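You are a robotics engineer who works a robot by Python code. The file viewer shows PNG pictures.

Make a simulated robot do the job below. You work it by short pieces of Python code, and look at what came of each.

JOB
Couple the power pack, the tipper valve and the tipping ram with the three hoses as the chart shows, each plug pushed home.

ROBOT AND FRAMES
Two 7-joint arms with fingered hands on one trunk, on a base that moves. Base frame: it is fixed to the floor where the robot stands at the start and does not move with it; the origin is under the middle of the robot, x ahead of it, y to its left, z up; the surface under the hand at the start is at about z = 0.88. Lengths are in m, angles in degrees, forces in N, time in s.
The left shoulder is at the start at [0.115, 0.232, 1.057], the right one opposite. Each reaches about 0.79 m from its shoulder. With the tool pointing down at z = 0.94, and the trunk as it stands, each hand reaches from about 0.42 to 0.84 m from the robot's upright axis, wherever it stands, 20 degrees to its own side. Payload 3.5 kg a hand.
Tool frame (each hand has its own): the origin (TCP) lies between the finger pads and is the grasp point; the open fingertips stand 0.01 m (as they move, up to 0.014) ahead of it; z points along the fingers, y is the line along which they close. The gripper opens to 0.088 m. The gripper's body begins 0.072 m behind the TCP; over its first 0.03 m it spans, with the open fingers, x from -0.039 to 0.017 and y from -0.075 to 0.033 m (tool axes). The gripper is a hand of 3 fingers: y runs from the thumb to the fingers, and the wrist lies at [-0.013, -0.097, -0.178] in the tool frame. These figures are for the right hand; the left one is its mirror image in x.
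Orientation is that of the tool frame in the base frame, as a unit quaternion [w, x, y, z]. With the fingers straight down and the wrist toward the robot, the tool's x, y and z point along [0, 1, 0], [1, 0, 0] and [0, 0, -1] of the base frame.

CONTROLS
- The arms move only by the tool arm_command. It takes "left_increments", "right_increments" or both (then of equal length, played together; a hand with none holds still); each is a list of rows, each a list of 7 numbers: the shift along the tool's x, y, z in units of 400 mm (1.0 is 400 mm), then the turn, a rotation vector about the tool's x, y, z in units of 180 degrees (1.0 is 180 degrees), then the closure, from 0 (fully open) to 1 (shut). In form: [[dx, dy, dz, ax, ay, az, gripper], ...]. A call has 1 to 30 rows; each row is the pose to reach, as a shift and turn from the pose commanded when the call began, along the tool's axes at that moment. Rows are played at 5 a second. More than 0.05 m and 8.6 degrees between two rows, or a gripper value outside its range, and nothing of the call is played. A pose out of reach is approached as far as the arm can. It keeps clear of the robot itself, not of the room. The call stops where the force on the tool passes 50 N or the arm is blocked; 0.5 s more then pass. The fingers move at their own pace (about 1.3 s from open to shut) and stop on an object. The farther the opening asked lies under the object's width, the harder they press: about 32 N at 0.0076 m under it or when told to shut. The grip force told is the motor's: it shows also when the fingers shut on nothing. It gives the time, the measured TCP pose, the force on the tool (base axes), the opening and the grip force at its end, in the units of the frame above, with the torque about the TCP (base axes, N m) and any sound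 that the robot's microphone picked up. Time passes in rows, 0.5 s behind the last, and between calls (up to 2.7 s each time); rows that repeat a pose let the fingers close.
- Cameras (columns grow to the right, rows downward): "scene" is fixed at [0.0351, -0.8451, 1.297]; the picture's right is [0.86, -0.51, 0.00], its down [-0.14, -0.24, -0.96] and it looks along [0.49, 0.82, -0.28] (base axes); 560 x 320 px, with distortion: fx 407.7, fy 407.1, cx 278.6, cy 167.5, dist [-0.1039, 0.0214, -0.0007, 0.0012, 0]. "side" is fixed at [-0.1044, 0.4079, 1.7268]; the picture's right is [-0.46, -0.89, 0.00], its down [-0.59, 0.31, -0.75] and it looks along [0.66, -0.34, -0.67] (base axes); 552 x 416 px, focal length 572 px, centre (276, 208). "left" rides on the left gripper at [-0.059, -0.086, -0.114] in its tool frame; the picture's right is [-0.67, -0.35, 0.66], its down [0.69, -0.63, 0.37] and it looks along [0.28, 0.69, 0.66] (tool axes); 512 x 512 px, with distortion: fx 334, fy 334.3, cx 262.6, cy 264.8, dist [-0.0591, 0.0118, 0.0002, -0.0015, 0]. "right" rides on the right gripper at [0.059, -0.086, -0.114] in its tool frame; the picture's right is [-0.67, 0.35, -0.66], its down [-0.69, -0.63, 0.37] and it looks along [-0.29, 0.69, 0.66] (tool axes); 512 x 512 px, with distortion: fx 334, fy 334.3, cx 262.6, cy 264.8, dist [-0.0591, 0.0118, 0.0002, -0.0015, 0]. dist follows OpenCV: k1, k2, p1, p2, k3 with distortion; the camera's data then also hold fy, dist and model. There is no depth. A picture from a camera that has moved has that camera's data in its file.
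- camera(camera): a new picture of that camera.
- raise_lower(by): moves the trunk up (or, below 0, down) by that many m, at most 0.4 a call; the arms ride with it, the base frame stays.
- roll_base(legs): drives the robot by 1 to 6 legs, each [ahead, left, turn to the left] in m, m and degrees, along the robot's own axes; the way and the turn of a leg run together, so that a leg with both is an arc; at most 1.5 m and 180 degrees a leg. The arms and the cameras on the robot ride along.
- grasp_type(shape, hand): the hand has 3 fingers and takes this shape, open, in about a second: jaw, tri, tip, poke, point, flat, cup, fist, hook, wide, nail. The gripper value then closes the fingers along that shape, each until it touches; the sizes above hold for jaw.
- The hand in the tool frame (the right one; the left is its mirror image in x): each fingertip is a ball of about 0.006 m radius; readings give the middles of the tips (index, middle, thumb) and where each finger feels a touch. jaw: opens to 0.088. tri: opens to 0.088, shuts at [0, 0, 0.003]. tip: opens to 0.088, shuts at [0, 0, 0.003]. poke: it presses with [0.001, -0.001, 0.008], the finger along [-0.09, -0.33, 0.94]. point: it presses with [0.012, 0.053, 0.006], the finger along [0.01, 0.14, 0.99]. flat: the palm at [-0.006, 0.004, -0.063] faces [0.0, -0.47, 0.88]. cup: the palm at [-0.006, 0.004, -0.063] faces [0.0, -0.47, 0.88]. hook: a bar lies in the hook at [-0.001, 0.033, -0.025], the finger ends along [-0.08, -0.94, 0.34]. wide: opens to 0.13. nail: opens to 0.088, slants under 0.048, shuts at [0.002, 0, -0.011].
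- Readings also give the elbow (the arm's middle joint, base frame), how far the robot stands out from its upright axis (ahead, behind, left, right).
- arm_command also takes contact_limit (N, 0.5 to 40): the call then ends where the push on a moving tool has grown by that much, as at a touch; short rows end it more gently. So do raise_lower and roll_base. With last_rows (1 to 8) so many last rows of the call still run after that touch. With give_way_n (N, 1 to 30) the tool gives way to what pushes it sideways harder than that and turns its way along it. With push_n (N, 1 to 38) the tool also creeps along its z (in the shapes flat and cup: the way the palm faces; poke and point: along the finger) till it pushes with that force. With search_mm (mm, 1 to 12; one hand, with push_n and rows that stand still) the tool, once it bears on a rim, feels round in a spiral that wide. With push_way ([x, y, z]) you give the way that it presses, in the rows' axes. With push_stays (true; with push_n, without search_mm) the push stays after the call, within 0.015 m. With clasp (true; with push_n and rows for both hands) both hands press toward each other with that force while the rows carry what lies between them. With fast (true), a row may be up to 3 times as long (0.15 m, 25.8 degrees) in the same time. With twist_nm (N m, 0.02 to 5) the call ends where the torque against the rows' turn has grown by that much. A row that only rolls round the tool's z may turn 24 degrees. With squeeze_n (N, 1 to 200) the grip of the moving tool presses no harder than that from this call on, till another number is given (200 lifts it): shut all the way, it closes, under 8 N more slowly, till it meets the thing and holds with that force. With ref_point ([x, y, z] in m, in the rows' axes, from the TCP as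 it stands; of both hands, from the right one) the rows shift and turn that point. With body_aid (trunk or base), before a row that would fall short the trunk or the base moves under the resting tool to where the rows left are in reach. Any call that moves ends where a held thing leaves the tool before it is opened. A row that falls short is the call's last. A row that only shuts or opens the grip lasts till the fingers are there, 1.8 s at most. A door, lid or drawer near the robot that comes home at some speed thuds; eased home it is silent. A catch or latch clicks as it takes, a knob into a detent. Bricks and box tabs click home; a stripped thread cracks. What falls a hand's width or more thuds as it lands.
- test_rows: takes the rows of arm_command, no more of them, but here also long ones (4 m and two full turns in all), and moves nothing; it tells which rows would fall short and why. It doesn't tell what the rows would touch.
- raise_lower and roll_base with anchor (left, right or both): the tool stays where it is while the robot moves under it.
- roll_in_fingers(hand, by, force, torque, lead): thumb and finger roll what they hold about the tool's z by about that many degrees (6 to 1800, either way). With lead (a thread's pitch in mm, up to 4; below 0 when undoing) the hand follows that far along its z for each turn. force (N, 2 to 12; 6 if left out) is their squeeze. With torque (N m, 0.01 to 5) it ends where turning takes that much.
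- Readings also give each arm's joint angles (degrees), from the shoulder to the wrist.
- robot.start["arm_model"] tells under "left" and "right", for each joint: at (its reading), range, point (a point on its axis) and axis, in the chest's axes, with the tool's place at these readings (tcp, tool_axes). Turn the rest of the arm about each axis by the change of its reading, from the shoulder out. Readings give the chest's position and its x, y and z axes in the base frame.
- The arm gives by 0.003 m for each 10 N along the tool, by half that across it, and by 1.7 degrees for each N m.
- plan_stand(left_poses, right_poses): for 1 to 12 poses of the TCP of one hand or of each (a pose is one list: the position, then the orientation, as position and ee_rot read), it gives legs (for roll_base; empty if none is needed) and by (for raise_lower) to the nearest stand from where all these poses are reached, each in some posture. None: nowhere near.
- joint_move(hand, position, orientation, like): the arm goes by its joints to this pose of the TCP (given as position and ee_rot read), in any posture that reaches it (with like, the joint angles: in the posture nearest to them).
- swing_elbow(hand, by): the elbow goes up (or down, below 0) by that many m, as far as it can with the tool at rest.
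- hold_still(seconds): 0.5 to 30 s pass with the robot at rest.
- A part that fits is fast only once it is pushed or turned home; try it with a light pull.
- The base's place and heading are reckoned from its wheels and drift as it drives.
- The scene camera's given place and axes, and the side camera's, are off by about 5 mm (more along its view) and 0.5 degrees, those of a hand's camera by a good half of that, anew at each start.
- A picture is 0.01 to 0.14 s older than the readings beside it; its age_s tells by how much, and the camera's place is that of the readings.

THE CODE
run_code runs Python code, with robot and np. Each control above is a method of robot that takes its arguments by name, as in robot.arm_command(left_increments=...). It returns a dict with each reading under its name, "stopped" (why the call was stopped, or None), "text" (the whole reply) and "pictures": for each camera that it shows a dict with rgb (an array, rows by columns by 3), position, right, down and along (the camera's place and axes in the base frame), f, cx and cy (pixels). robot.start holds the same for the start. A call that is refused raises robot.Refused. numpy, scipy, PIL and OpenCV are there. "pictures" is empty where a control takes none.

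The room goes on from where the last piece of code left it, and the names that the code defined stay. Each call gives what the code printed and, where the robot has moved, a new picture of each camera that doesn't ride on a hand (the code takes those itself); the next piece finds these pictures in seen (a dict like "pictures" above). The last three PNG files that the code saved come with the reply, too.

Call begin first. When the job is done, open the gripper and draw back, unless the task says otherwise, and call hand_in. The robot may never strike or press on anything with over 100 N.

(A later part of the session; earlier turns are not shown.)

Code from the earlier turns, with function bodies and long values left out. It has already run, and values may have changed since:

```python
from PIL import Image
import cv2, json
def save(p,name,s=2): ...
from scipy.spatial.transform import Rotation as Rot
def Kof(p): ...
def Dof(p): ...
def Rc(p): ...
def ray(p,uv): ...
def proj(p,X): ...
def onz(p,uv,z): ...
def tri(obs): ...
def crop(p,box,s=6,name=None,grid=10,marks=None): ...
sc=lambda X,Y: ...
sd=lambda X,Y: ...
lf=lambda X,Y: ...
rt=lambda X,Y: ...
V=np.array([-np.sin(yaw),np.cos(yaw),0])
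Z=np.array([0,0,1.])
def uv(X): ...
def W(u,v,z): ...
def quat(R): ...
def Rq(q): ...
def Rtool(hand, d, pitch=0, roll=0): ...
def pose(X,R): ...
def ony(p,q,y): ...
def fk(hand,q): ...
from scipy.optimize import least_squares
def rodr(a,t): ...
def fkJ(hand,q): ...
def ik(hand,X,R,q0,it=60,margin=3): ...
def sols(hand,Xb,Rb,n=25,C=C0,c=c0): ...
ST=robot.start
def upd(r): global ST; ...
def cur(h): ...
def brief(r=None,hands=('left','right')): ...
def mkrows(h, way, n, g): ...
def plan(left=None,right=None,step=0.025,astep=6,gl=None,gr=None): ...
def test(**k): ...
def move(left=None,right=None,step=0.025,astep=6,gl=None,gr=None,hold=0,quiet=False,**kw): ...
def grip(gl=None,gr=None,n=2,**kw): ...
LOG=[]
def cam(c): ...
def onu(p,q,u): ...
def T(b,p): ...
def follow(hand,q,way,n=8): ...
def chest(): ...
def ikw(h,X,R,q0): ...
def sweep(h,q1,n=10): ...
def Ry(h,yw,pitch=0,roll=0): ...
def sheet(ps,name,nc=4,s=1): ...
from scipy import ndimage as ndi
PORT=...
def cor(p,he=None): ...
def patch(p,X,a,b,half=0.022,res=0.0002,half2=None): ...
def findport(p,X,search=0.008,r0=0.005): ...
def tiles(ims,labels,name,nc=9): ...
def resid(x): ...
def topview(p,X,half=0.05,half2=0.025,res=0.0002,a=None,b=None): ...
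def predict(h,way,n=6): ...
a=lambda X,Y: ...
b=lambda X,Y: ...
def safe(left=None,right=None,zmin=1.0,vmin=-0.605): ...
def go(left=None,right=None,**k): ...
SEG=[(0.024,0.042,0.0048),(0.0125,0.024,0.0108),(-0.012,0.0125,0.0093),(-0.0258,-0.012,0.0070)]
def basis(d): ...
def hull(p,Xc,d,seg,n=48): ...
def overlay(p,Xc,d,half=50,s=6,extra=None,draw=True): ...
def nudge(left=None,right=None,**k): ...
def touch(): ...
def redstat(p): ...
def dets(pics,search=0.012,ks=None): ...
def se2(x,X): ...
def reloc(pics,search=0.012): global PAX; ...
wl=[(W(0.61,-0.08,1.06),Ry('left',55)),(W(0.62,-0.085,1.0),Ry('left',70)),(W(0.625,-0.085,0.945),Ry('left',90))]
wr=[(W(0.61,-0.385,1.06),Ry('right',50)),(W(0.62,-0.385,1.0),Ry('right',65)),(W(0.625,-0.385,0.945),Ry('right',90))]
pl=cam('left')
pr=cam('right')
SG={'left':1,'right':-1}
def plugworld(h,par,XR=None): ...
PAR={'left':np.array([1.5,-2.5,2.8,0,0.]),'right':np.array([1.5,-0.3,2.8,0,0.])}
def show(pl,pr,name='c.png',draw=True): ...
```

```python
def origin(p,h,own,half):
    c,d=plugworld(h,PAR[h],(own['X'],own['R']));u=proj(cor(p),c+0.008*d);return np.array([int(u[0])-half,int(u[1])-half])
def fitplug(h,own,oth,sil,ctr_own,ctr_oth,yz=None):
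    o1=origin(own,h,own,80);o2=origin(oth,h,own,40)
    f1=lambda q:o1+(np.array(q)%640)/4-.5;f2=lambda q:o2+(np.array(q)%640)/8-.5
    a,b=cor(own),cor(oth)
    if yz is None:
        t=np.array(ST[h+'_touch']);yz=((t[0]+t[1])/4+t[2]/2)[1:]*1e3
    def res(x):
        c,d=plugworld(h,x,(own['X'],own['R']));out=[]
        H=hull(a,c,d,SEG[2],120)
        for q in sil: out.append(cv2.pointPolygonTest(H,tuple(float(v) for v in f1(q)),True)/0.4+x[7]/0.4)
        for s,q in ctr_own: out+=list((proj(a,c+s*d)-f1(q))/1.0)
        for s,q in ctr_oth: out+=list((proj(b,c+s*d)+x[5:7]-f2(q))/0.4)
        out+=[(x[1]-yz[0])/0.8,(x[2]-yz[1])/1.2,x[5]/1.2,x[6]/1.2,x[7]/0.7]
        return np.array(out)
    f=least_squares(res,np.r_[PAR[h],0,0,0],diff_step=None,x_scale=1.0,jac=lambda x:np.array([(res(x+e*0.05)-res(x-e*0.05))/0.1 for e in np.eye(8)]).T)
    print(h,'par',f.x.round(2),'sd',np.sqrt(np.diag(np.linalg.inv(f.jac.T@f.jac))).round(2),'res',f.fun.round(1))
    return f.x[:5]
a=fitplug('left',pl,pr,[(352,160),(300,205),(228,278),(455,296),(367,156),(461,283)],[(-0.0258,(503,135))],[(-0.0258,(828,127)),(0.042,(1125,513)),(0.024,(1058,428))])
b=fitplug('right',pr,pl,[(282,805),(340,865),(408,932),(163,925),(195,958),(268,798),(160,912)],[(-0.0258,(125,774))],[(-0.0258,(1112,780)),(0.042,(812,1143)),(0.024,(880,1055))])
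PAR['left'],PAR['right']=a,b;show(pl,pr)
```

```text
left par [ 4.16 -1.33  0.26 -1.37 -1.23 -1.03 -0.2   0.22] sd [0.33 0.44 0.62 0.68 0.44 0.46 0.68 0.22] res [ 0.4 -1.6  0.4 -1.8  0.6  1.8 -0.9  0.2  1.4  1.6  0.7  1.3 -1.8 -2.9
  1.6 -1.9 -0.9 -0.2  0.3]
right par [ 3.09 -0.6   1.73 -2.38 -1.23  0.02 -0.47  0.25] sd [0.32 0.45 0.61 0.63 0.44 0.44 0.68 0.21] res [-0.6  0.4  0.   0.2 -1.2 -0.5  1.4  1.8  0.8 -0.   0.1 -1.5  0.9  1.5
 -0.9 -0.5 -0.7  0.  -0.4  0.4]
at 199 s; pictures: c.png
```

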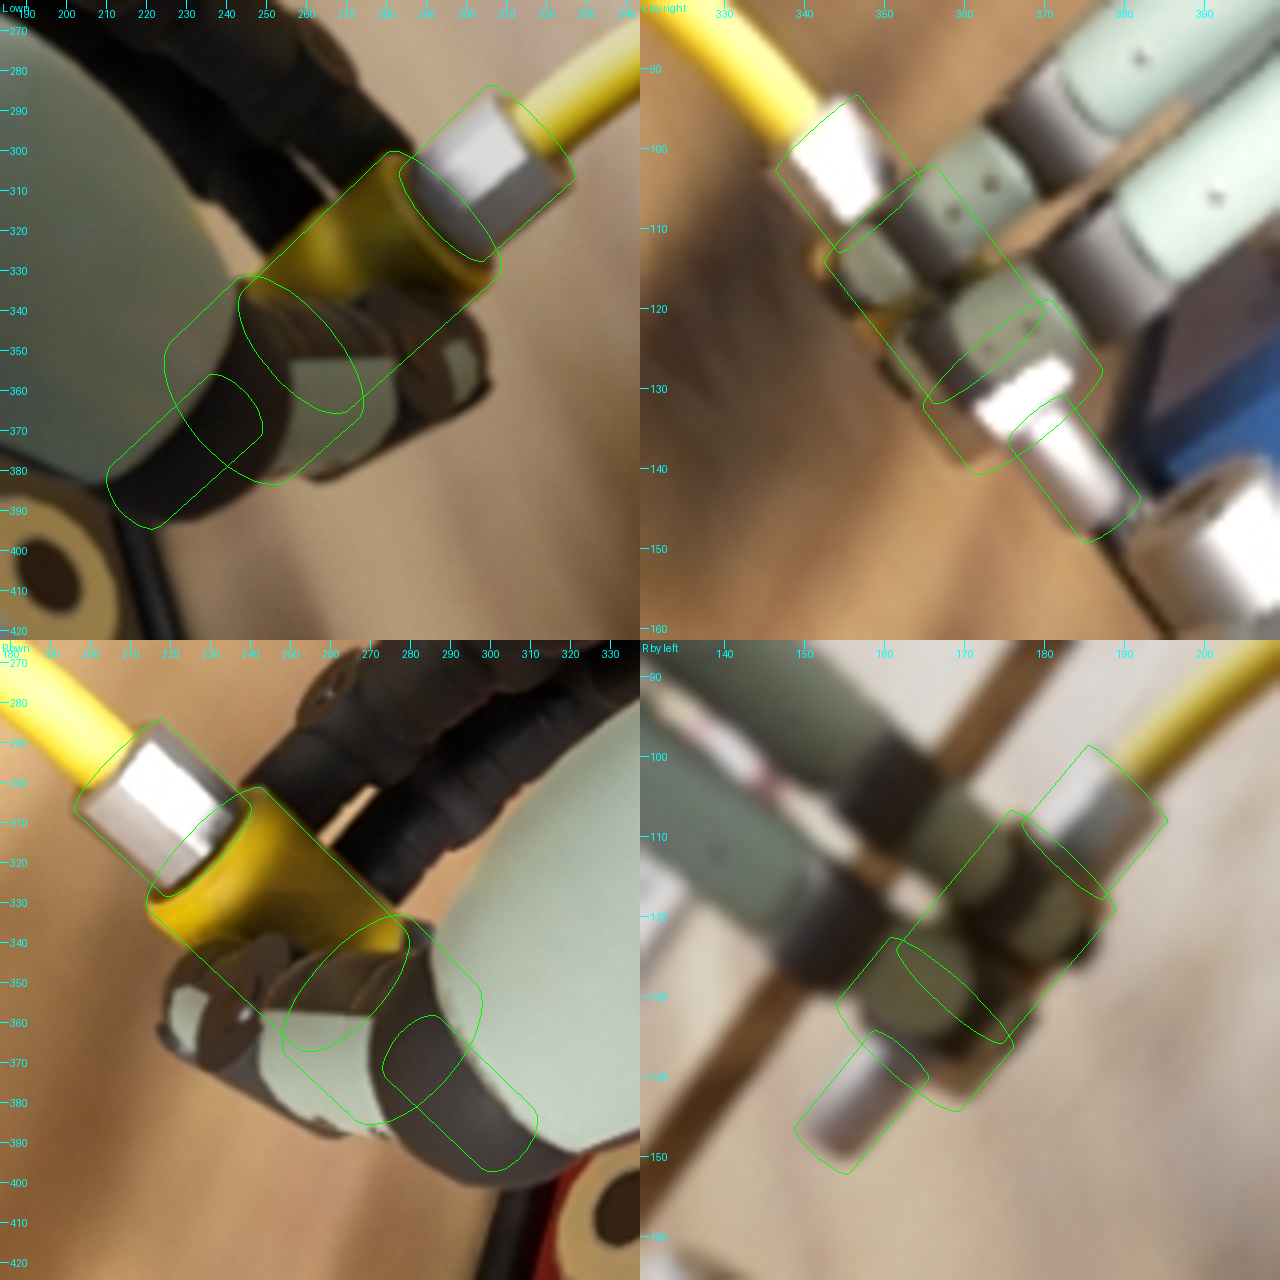

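```python
def target(h,Xp,gap):
    X,R=cur(h);c,d=plugworld(h,PAR[h])
    R0=Rtool(h,PAX)
    _,d0=plugworld(h,PAR[h],(X,R0));ax=np.cross(d0,PAX);R1=Rot.from_rotvec(ax/np.linalg.norm(ax)*np.arcsin(np.linalg.norm(ax))).as_matrix()@R0
    c1,d1=plugworld(h,PAR[h],(np.zeros(3),R1))
    return Xp-gap*PAX-(c1+0.042*d1),R1
def report(h,k,own):
    c,d=plugworld(h,PAR[h],(own['X'],own['R']));tip=c+0.042*d
    f=findport(cor(own),PORT[k],0.004)
    print(h,'tip',uv(tip),'dir',np.degrees(uv(d)[1:]-uv(PAX)[1:]).round(1),'port',uv(PORT[k]),'own view',None if f is None else (uv(f['X']),round(f['score'],2),round(f['rms']*1e3,2)))
    return f
def sideview(h,k,own,oth,name=None):
    c,d=plugworld(h,PAR[h],(own['X'],own['R']))
    im=patch(cor(oth),PORT[k]-0.015*PAX,PAX,-Z,0.05,0.00015,0.03).copy();hh,w=im.shape[:2]
    for dz in (-0.005,0.005):
        y=int(round(hh//2+dz/0.00015))
        for x in range(0,w,12): cv2.line(im,(x,y),(x+3,y),(0,255,0),1)
    x=int(w//2+0.015/0.00015);cv2.line(im,(x,0),(x,40),(0,255,0),1);cv2.line(im,(x,hh-40),(x,hh),(0,255,0),1)
    return im
go(left=target('left',PORT['SERVICE'],0.010),right=target('right',PORT['RAM'],0.010),step=0.004,hold=3)
pl=cam('left');pr=cam('right');show(pl,pr);touch()
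report('left','SERVICE',pl);report('right','RAM',pr)
tiles([sideview('left','SERVICE',pl,pr),sideview('right','RAM',pr,pl)],['L','R'],'b.png',2)
```

```text
left pred elbow min [0.459 0.219 1.084] max [0.462 0.233 1.089] margin 24 err 0.0002 q [105.  37. -68.  67. 140. -82. -18.]
right pred elbow min [ 0.364 -0.524  1.051] max [ 0.381 -0.507  1.053] margin 6 err 0.0001 q [  84.   67.  -45.   62.  158. -120.  -32.]
t 200.0 stopped: None base [0.064, -0.0443, 16.2]
  left uvz [ 0.6395 -0.0857  0.9427] F(uvz) [-0.1 -0.8  0. ] T [ 0.03 -0.03  0.01] w 0.0135 gf 10.4 q [104.8, 37.3, -67.8, 67.5, 139.7, -81.9, -17.8] elb [0.457 0.223 1.084]
  right uvz [ 0.6396 -0.3827  0.9444] F(uvz) [-0.1  0.3  0. ] T [ 0.04  0.02 -0.04] w 0.0149 gf 10.9 q [83.6, 67.4, -44.6, 62.2, 158.7, -120.4, -32.0] elb [ 0.379 -0.509  1.057]
left w 0.0135 gf 10.4 tips [[-0.0042, 0.0116, 0.004], [0.0091, 0.012, 0.0039], [-0.0002, -0.0158, 0.0023]] touch [[-0.0052, 0.0069, 0.0025], [0.0089, 0.008, 0.0033], [0.0004, -0.011, 0.0014]]
right w 0.0149 gf 10.9 tips [[0.0052, 0.0116, 0.0033], [-0.0088, 0.0138, 0.0032], [0.0015, -0.0137, 0.0016]] touch [[0.0051, 0.0083, 0.0032], [-0.0092, 0.0083, 0.0029], [0.0005, -0.01, 0.0036]]
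left tip [ 0.6857 -0.0848  0.9424] dir [-0.2  0.1] port [ 0.6939 -0.0844  0.942 ] own view (array([ 0.6939, -0.0859,  0.9409]), 0.81, 0.4)
right tip [ 0.6847 -0.3831  0.9427] dir [0.2 0.2] port [ 0.6936 -0.3843  0.9418] own view (array([ 0.6936, -0.3812,  0.941 ]), 0.82, 1.24)
at 200 s; pictures: scene, side, c.png, b.png
```

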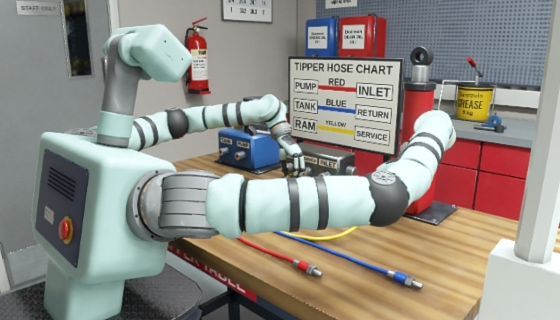

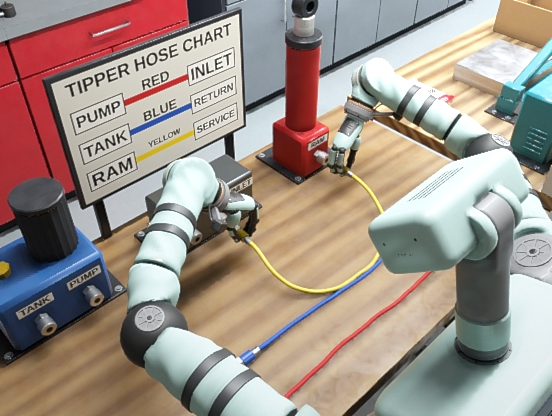

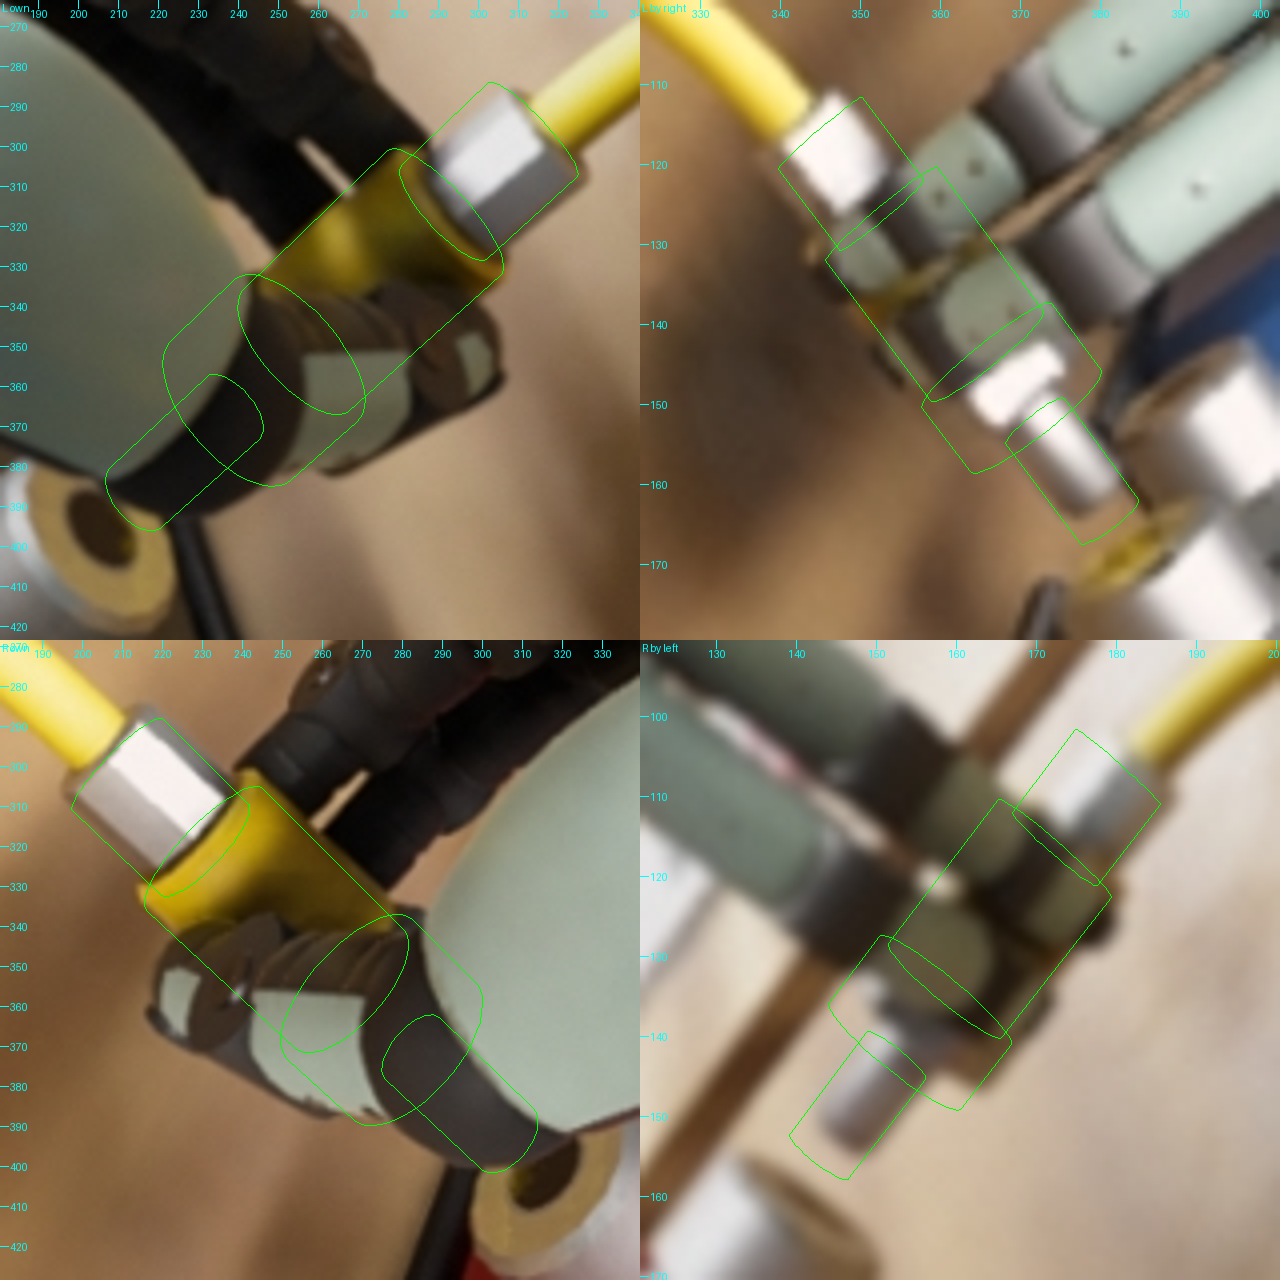

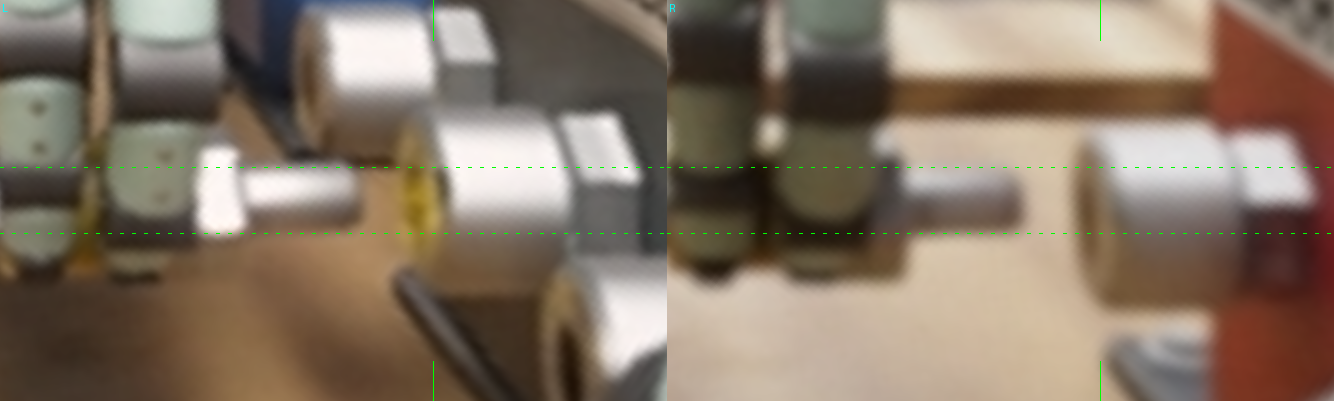

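```python
TC={}
for h in ['left','right']:
    seen_=set();L=[]
    for p in LOG:
        if p['cam']==h and tuple(p['X']) not in seen_: seen_.add(tuple(p['X']));L.append(p)
    t=np.array([p['R'].T@(p['position']-p['X']) for p in L]);Rs=Rot.from_matrix([p['R'].T@Rc(p) for p in L]);Rm=Rs.mean()
    print(h,len(L),t.mean(0),t.std(0),np.degrees((Rm.inv()*Rs).as_rotvec()).std(0));print(((t-t.mean(0))*1e3).round(1)[-6:])
    TC[h]=(t.mean(0),Rm.as_matrix())
```

```text
left 35 [-0.0593 -0.0855 -0.1153] [0.0011 0.0009 0.0007] [0.0562 0.0659 0.0717]
[[-0.6 -0.9 -1.1]
 [-0.8  0.6 -0.7]
 [-0.2 -0.5  0.7]
 [ 0.2  1.3 -1.4]
 [ 1.4  0.6 -0.6]
 [ 0.8  1.2  1.5]]
right 36 [ 0.0582 -0.086  -0.115 ] [0.0007 0.0007 0.0007] [0.082  0.0956 0.0811]
[[ 1.  -0.1 -0. ]
 [-0.6  1.7  0.3]
 [-0.2  1.  -1.4]
 [-1.3 -2.2  1.7]
 [-1.  -1.3 -0.7]
 [ 0.  -0.1  0.2]]
at 200 s; pictures: none, as the robot has not moved
```

```python
def fixp(p):
    if p['cam'] in TC and 'X0' not in p:
        t,Rm=TC[p['cam']];p['X0'],p['R0']=p['X'],p['R'];p['R']=Rc(p)@Rm.T;p['X']=np.array(p['position'])-p['R']@t
    return p
_cam0=cam
def cam(c): return fixp(_cam0(c))
# express the fitted in-hand poses in the camera-tied tool frame
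for h,p in [('left',LOG[124]),('right',LOG[125])]:
    c,d=plugworld(h,PAR[h],(p['X'],p['R']));fixp(p);s=SG[h]
    cl=p['R'].T@(c-p['X'])*1e3;dl=p['R'].T@d
    PAR[h]=np.array([s*cl[0],cl[1],cl[2],np.degrees(np.arctan(dl[1]/abs(dl[0]))),np.degrees(np.arctan(dl[2]/abs(dl[0])))]);print(h,PAR[h])
for p in LOG: fixp(p)
def hole(p,X,r0=0.0054,search=0.005):
    res=0.0001;im=patch(cor(p),X,-V,-Z,0.018,res);g=ndi.gaussian_filter(im[...,0].astype(np.float32),3);n=g.shape[0]//2
    gy,gx=np.gradient(g);th=np.linspace(0,2*np.pi,72,endpoint=False);best=None;m=int(search/res)
    cs=np.mgrid[-m:m+1,-m:m+1].reshape(2,-1).T+n
    px=cs[:,1,None]+np.cos(th)*r0/res;py=cs[:,0,None]+np.sin(th)*r0/res
    s=(ndi.map_coordinates(gx,[py,px],order=1)*np.cos(th)+ndi.map_coordinates(gy,[py,px],order=1)*np.sin(th)).clip(0,None).mean(1)
    cy,cx=cs[s.argmax()];im=im.copy();cv2.circle(im,(int(cx),int(cy)),int(r0/res),(0,255,0),1);cv2.circle(im,(int(cx),int(cy)),int(0.0128/res),(0,255,0),1)
    return X-V*(cx-n)*res-Z*(cy-n)*res,im
def sideview(h,k,own,oth):
    res=0.00015
    im=patch(cor(oth),PORT[k]-0.03*PAX,PAX,-Z,0.066,res,0.027).copy();hh,w=im.shape[:2]
    for dz in (-0.005,0.005):
        y=int(round(hh//2+dz/res))
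        for x in range(0,w,12): cv2.line(im,(x,y),(x+3,y),(0,255,0),1)
    return im
def measure(h,k,own,oth,name='c.png'):
    c,d=plugworld(h,PAR[h],(own['X'],own['R']));tip=c+0.042*d
    Xh,im=hole(own,PORT[k]);e=Xh-tip;o=cor(own)['position'];rr=(Xh-o)/((Xh-o)@PAX)
    print(h,k,'port-tip (u,v,z mm)',(uv(e)*1e3).round(1),'per mm of gap',uv(rr).round(2),'dir',np.degrees(uv(d)[1:]-uv(PAX)[1:]).round(1))
    a=overlay(own,c,d,90,4);b=sideview(h,k,own,oth)
    o=Image.new('RGB',(720+b.shape[1],722));o.paste(Image.fromarray(a),(0,0));o.paste(Image.fromarray(b),(720,0));o.paste(Image.fromarray(im),(720,361));o.save(name)
    return e
eL=measure('left','SERVICE',pl,pr,'a.png');eR=measure('right','RAM',pr,pl,'b.png')
```

```text
left [ 2.9283 -1.8914  0.685  -1.3648 -1.2924]
right [ 1.9545  0.6947  2.4427 -2.3283 -1.2187]
left SERVICE port-tip (u,v,z mm) [ 8.8 -0.3  0.5] per mm of gap [ 1.   -0.81 -1.11] dir [-0.3  0.2]
right RAM port-tip (u,v,z mm) [10.3  0.3 -0.8] per mm of gap [ 1.    0.82 -1.12] dir [0.3 0.1]
at 200 s; pictures: a.png, b.png
```

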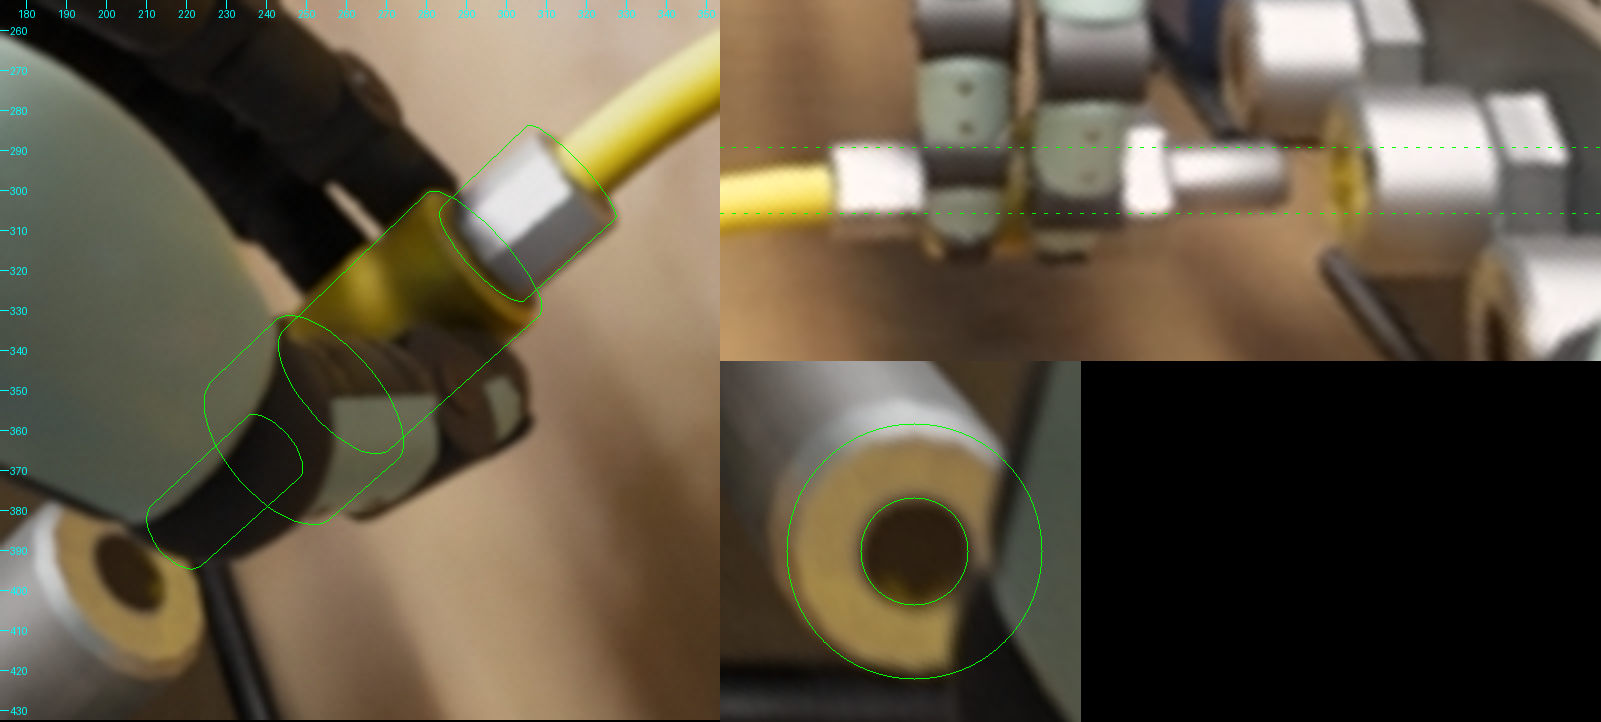

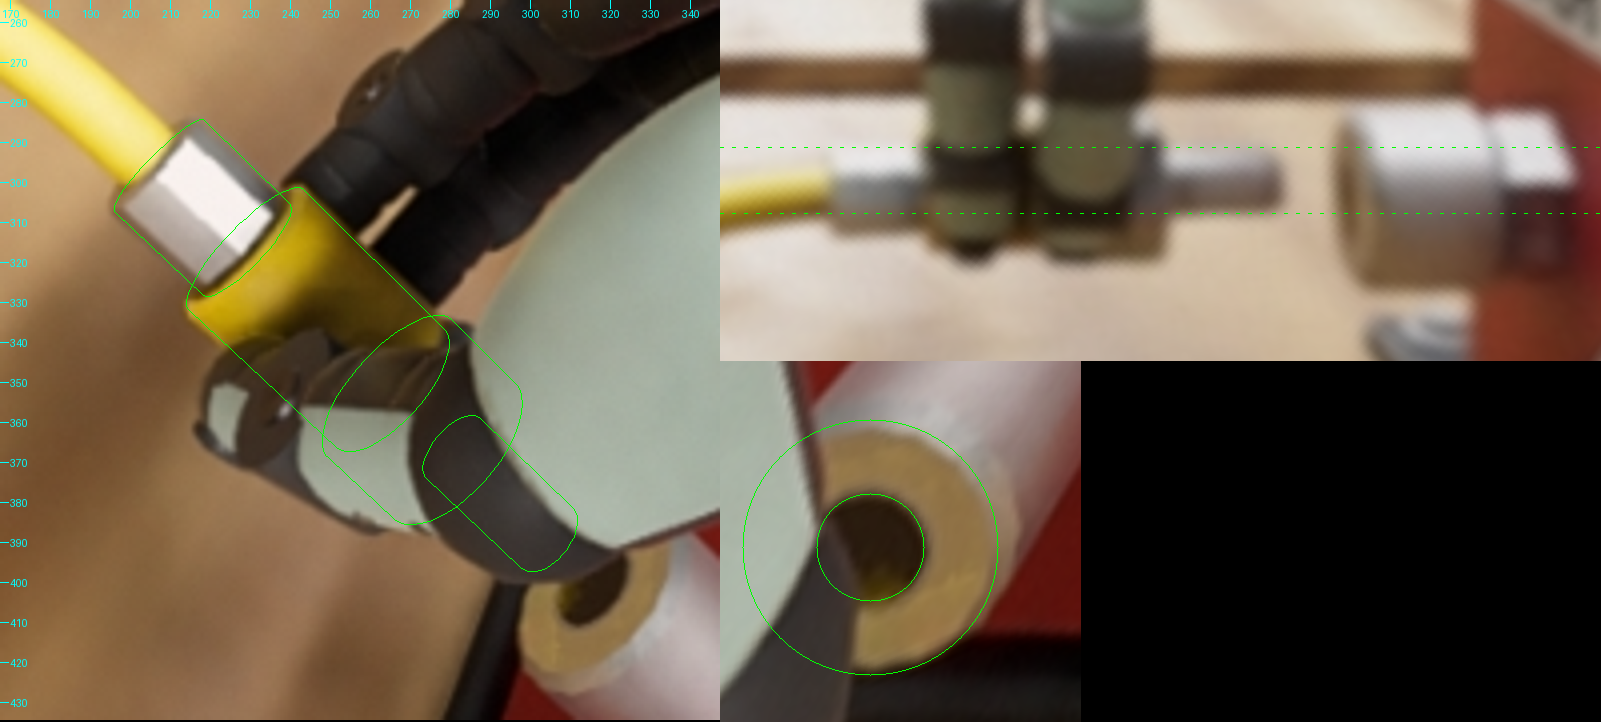

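```python
def look(h,k,name='c.png'):
    global pl,pr
    pl=cam('left');pr=cam('right')
    return measure(h,k,*((pl,pr) if h=='left' else (pr,pl)),name)
def fwd(h,dist,step=0.001,**k):
    X,R=cur(h);r=move(**{h:(X+dist*PAX,R)},step=step,**k)
    for l in r['text'].split('\n'):
        if 'sound' in l.lower() or 'click' in l.lower() or 'mean' in l.lower(): print('   >>',l)
    return r
nudge(right=(0.005,0.001,-0.0019),step=0.002,hold=2)
look('right','RAM','a.png')
r=fwd('right',0.016,contact_limit=4);touch()
look('right','RAM','b.png')
```

```text
t 201.2 stopped: None base [0.064, -0.0443, 16.2]
  right uvz [ 0.6461 -0.3836  0.943 ] F(uvz) [ 0.7 -0.7  0.3] T [ 0.03 -0.03  0.02] w 0.0133 gf 10.8 q [84.3, 66.1, -44.8, 60.1, 158.3, -120.9, -32.5] elb [ 0.384 -0.502  1.057]
right RAM port-tip (u,v,z mm) [ 4.6 -1.3  0.8] per mm of gap [ 1.    0.85 -1.16] dir [0.2 0.2]
t 204.3 stopped: stopped in row 13 (right hand): the force on the tool changed by as much as was asked; the commanded pose now lies on the row's line, as far along as the tool got base [0.064, -0.0443, 16.2]
  right uvz [ 0.6548 -0.3825  0.9429] F(uvz) [-1.6 -1.3 -0.6] T [-0.03  0.02 -0.07] w 0.0138 gf 10.7 q [86.1, 63.8, -45.5, 55.5, 158.0, -122.7, -33.2] elb [ 0.391 -0.492  1.058]
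left w 0.0134 gf 10.9 tips [[-0.0042, 0.0116, 0.004], [0.0091, 0.012, 0.0039], [-0.0002, -0.0158, 0.0023]] touch [[-0.0045, 0.0068, 0.0036], [0.0092, 0.0077, 0.0025], [0.0, -0.0115, 0.0025]]
right w 0.0138 gf 10.7 tips [[0.0048, 0.0119, 0.0041], [-0.0095, 0.0116, 0.0029], [0.0001, -0.0137, 0.0018]] touch [[0.0046, 0.0093, 0.0026], [-0.0076, 0.0079, 0.0035], [0.0009, -0.0099, 0.003]]
right RAM port-tip (u,v,z mm) [-5.4 -5.2  3.1] per mm of gap [ 1.    0.9  -1.27] dir [0.3 0.1]
at 204 s; pictures: scene, side, a.png, b.png
```

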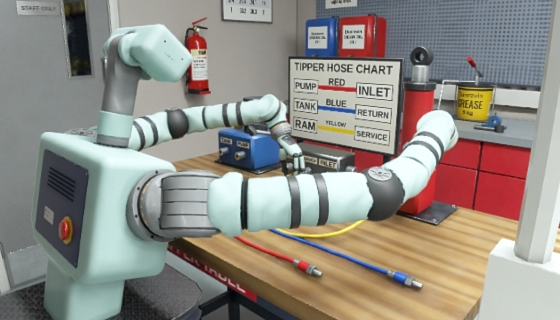

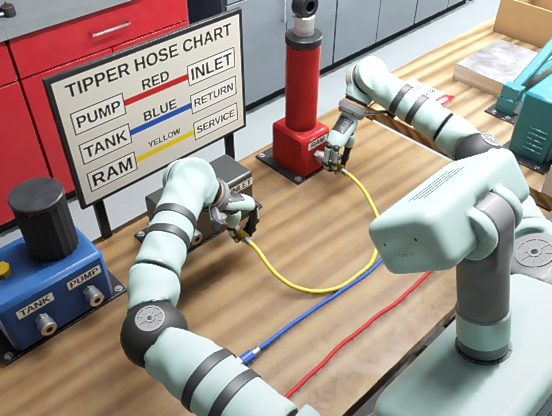

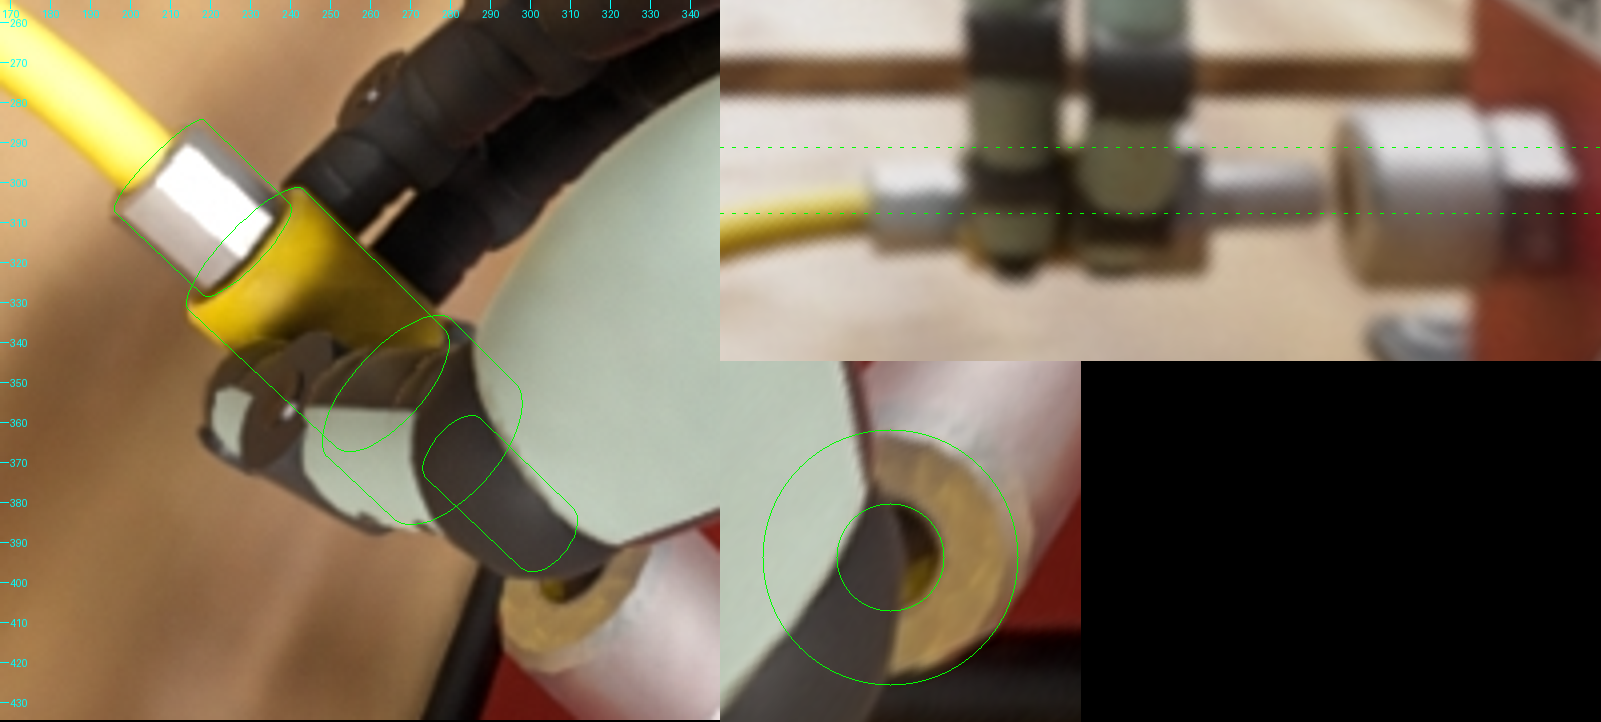

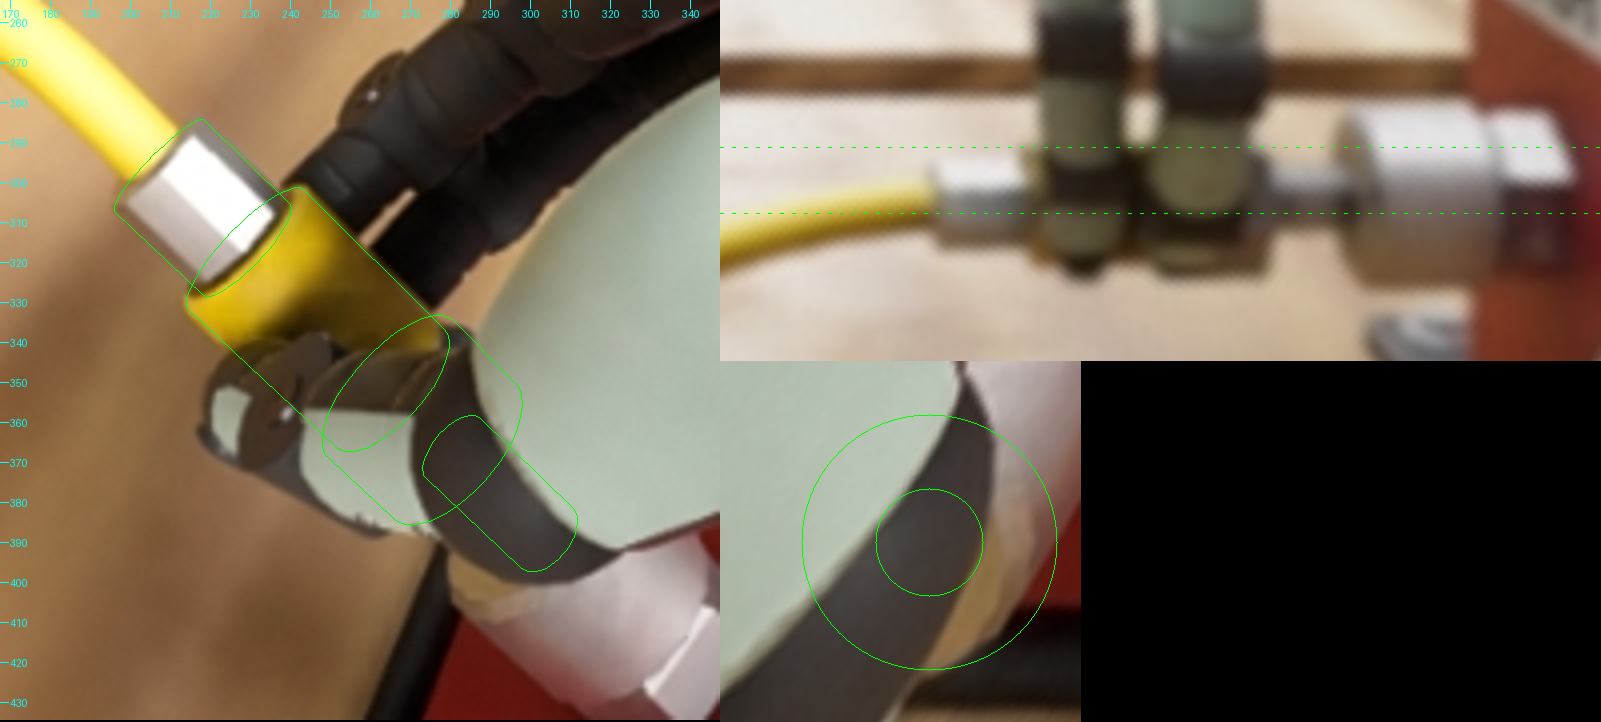

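```python
r=fwd('right',0.012,contact_limit=8);touch();print(r['text'].split('\n')[0:3]);print(r.keys())
look('right','RAM','b.png')
```

```text
t 207.4 stopped: None base [0.064, -0.0443, 16.2]
  right uvz [ 0.6672 -0.3833  0.9427] F(uvz) [-7.8 -0.6 -0.7] T [-0.02 -0.    0.  ] w 0.0142 gf 11.2 q [88.5, 60.9, -46.2, 49.1, 157.8, -125.2, -34.4] elb [ 0.401 -0.476  1.06 ]
left w 0.0134 gf 11.1 tips [[-0.0042, 0.0116, 0.004], [0.0091, 0.012, 0.0039], [-0.0002, -0.0158, 0.0023]] touch [[-0.005, 0.0074, 0.0032], [0.0088, 0.0078, 0.0027], [-0.0002, -0.0111, 0.0028]]
right w 0.0142 gf 11.2 tips [[0.0051, 0.013, 0.0048], [-0.0091, 0.0135, 0.0036], [0.0001, -0.0137, 0.0018]] touch [[0.0046, 0.009, 0.0028], [-0.009, 0.0089, 0.0026], [0.0009, -0.0094, 0.0024]]
['time_s: 207.4', 'left_position: [0.6374, 0.0973, 0.943]', 'left_ee_rot: [0.002, 0.992, 0.127, -0.009]']
dict_keys(['stopped', 'text', 'time_s', 'left_position', 'left_ee_rot', 'left_wrist_force', 'left_ft_torque', 'left_gripper_width', 'left_gripper_force', 'left_shape', 'left_fingertips', 'left_touch', 'left_joint angles', 'left_elbow', 'right_position', 'right_ee_rot', 'right_wrist_force', 'right_ft_torque', 'right_gripper_width', 'right_gripper_force', 'right_shape', 'right_fingertips', 'right_touch', 'right_joint angles', 'right_elbow', "right joints allow a turn about the tool's z of", 'trunk travel left (down, up)', 'robot x, y, heading', 'stands out', 'chest position', 'chest axes', 'stops so far', 'pictures'])
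right RAM port-tip (u,v,z mm) [-16.5  -5.    2.1] per mm of gap [ 1.    1.02 -1.45] dir [0.1 0.1]
at 207 s; pictures: scene, side, b.png
```

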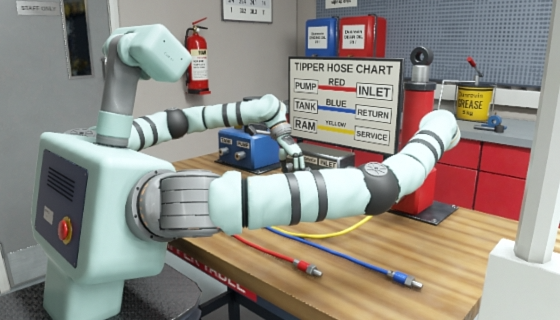

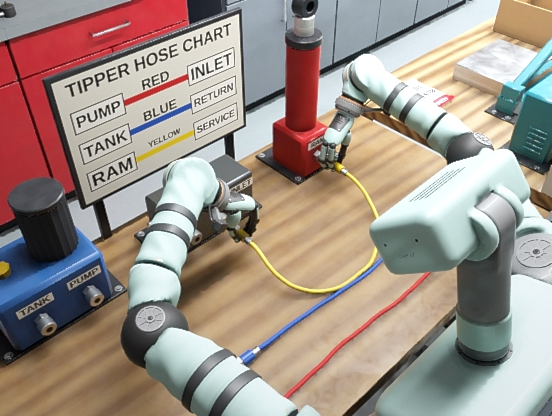

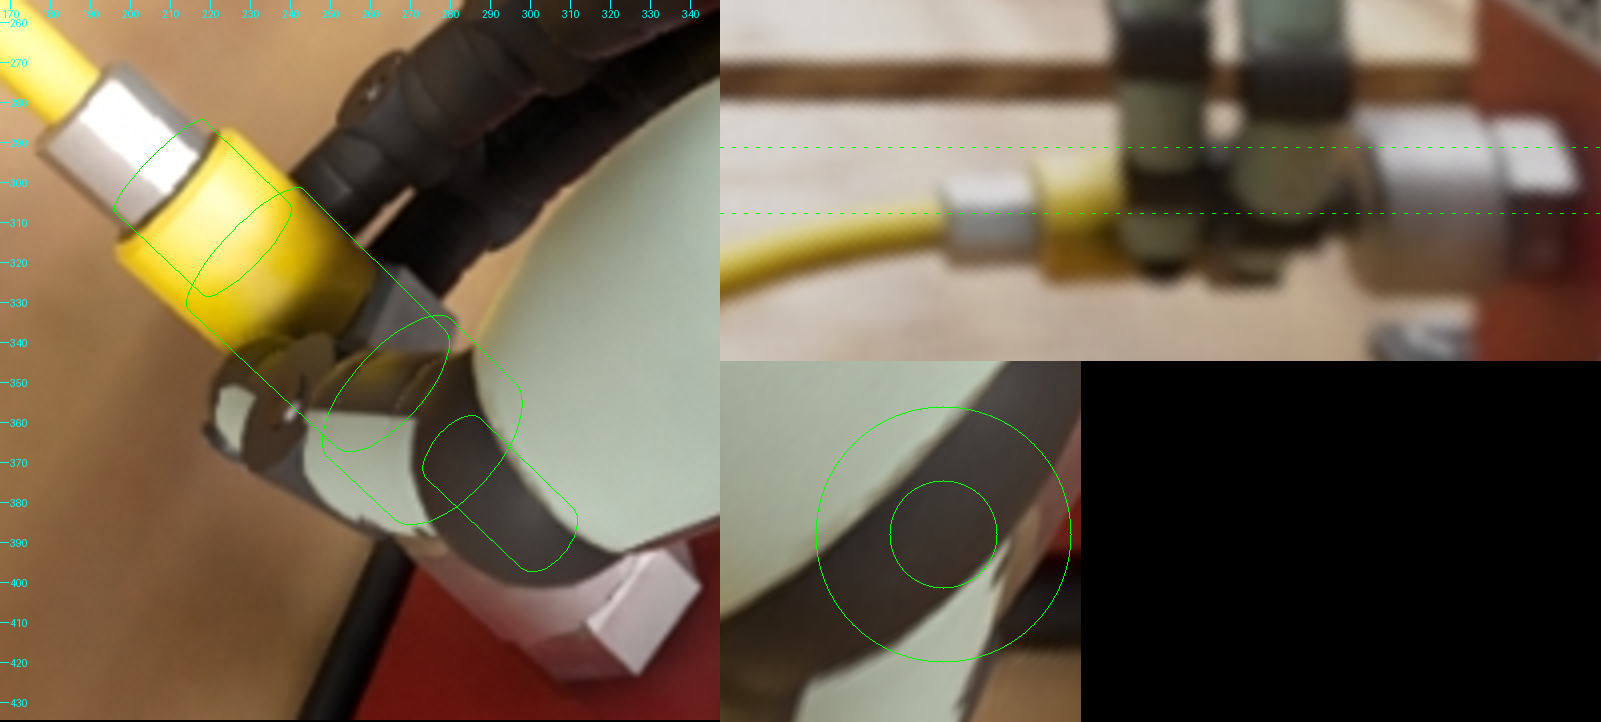

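```python
fwd('right',-0.001,hold=2)
nudge(left=(0.003,-0.0008,-0.0005),step=0.002,hold=2)
look('left','SERVICE','a.png')
```

```text
t 208.3 stopped: None base [0.064, -0.0442, 16.2]
  right uvz [ 0.6668 -0.3833  0.9427] F(uvz) [-4.8  0.9 -0.9] T [-0.02 -0.    0.  ] w 0.0142 gf 10.9 q [88.3, 61.2, -46.1, 49.7, 157.8, -125.0, -34.2] elb [ 0.402 -0.474  1.06 ]
   >> left_mean force: [-0.03, 0.16, -0.1]
   >> right_mean force: [-4.68, -1.56, -1.12]
t 209.4 stopped: None base [0.064, -0.0443, 16.2]
  left uvz [ 0.6425 -0.0859  0.9427] F(uvz) [-0.3  0.2 -0.7] T [0.01 0.03 0.02] w 0.0134 gf 10.9 q [104.9, 36.7, -67.6, 66.1, 139.9, -82.4, -18.3] elb [0.461 0.218 1.084]
left SERVICE port-tip (u,v,z mm) [ 6.2  0.  -0.1] per mm of gap [ 1.   -0.82 -1.14] dir [-0.1  0.1]
at 209 s; pictures: scene, side, a.png
```

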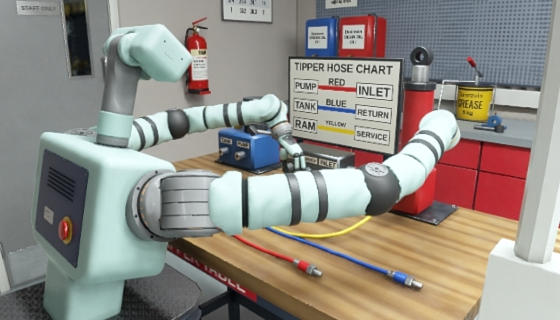

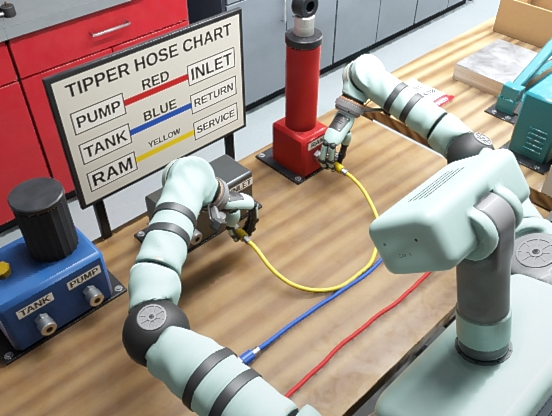

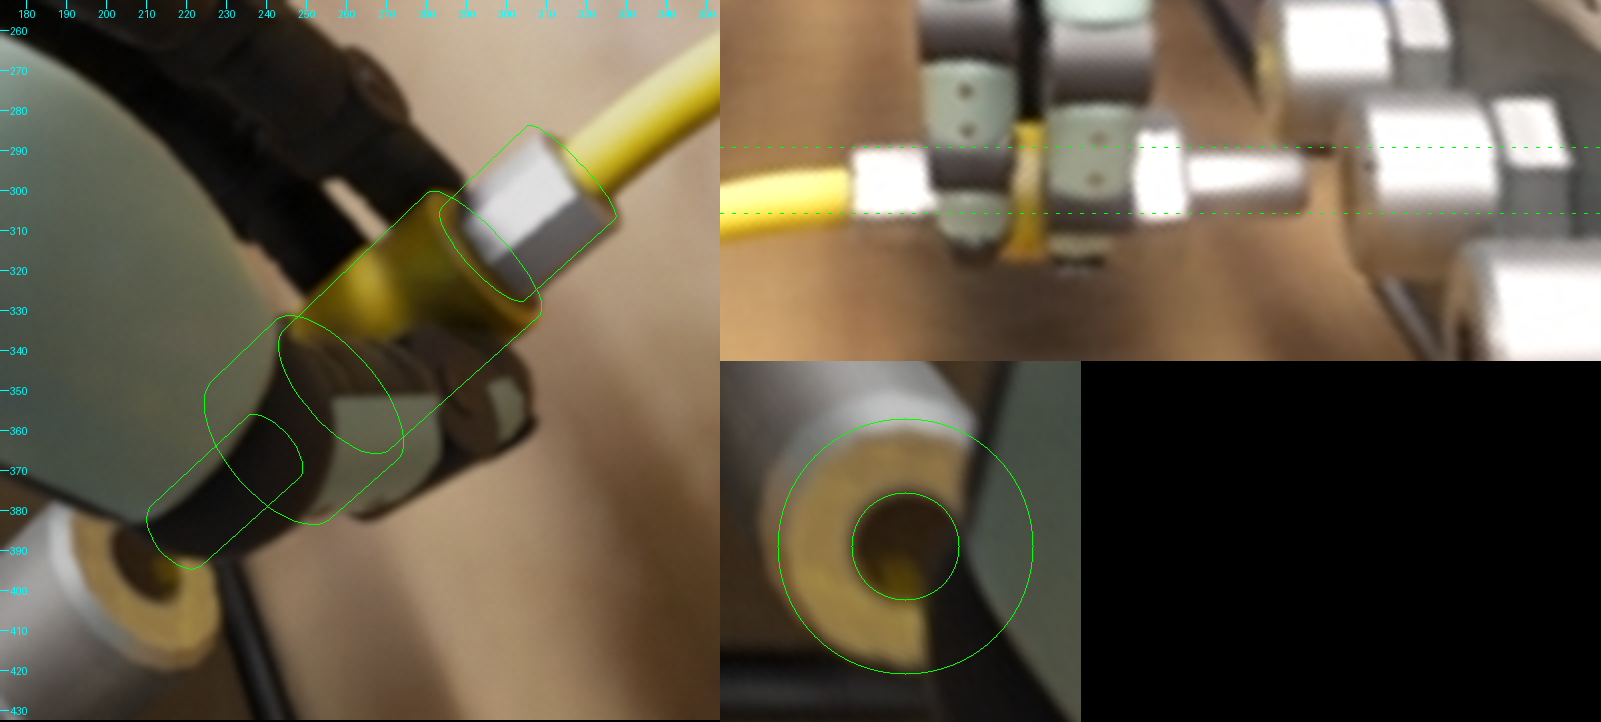

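```python
def mf(h): return uv(np.array(ST.get(h+'_mean force',ST[h+'_wrist_force'])))
def step(h,d,hold=3,lat=(0,0),**k):
    X,R=cur(h);r=move(**{h:(X+d*PAX+lat[0]*V+lat[1]*Z,R)},step=0.002,hold=hold,quiet=True,**k)
    snd=[l for l in r['text'].split('\n') if 'sound' in l.lower() or 'click' in l.lower()]
    return mf(h),snd
dep=-6.2
step('left',0.005);dep+=5
for i in range(14):
    F,s=step('left',0.001);dep+=1;print(round(dep,1),F.round(1),uv(cur('left')[0]),s)
    if F[0]<-4.5: break
look('left','SERVICE','a.png');touch()
```

```text
-0.2 [-0.2 -0.2 -0.7] [ 0.6491 -0.0867  0.9427] []
0.8 [ 0.  -0.1 -0.5] [ 0.6491 -0.0866  0.9427] []
1.8 [-0.5  0.4 -0.8] [ 0.65   -0.0879  0.9426] []
2.8 [-0.5  0.4 -0.7] [ 0.652  -0.0864  0.9418] []
3.8 [ 0.1  0.3 -1. ] [ 0.6526 -0.0868  0.9418] []
4.8 [-0.2  0.7 -0.6] [ 0.6533 -0.0874  0.942 ] []
5.8 [-0.5  1.  -0.8] [ 0.6549 -0.087   0.942 ] []
6.8 [-3.4 -0.2 -0.9] [ 0.6554 -0.0871  0.942 ] []
7.8 [-5.3  0.2 -1.1] [ 0.6549 -0.0865  0.9421] []
left SERVICE port-tip (u,v,z mm) [-6.3  1.8 -1. ] per mm of gap [ 1.   -0.91 -1.31] dir [-0.   0.2]
left w 0.0134 gf 10.8 tips [[-0.0041, 0.0105, 0.0033], [0.0087, 0.0103, 0.0033], [-0.0005, -0.0165, 0.0021]] touch [[-0.0044, 0.0072, 0.0035], [0.0091, 0.0075, 0.0033], [-0.001, -0.0122, 0.0031]]
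right w 0.0144 gf 11.0 tips [[0.0048, 0.0119, 0.0024], [-0.0087, 0.0125, 0.0028], [-0.0009, -0.0144, 0.0011]] touch [[0.0052, 0.0096, 0.0026], [-0.0096, 0.0081, 0.0028], [-0.0005, -0.0102, 0.0024]]
at 219 s; pictures: scene, side, a.png
```

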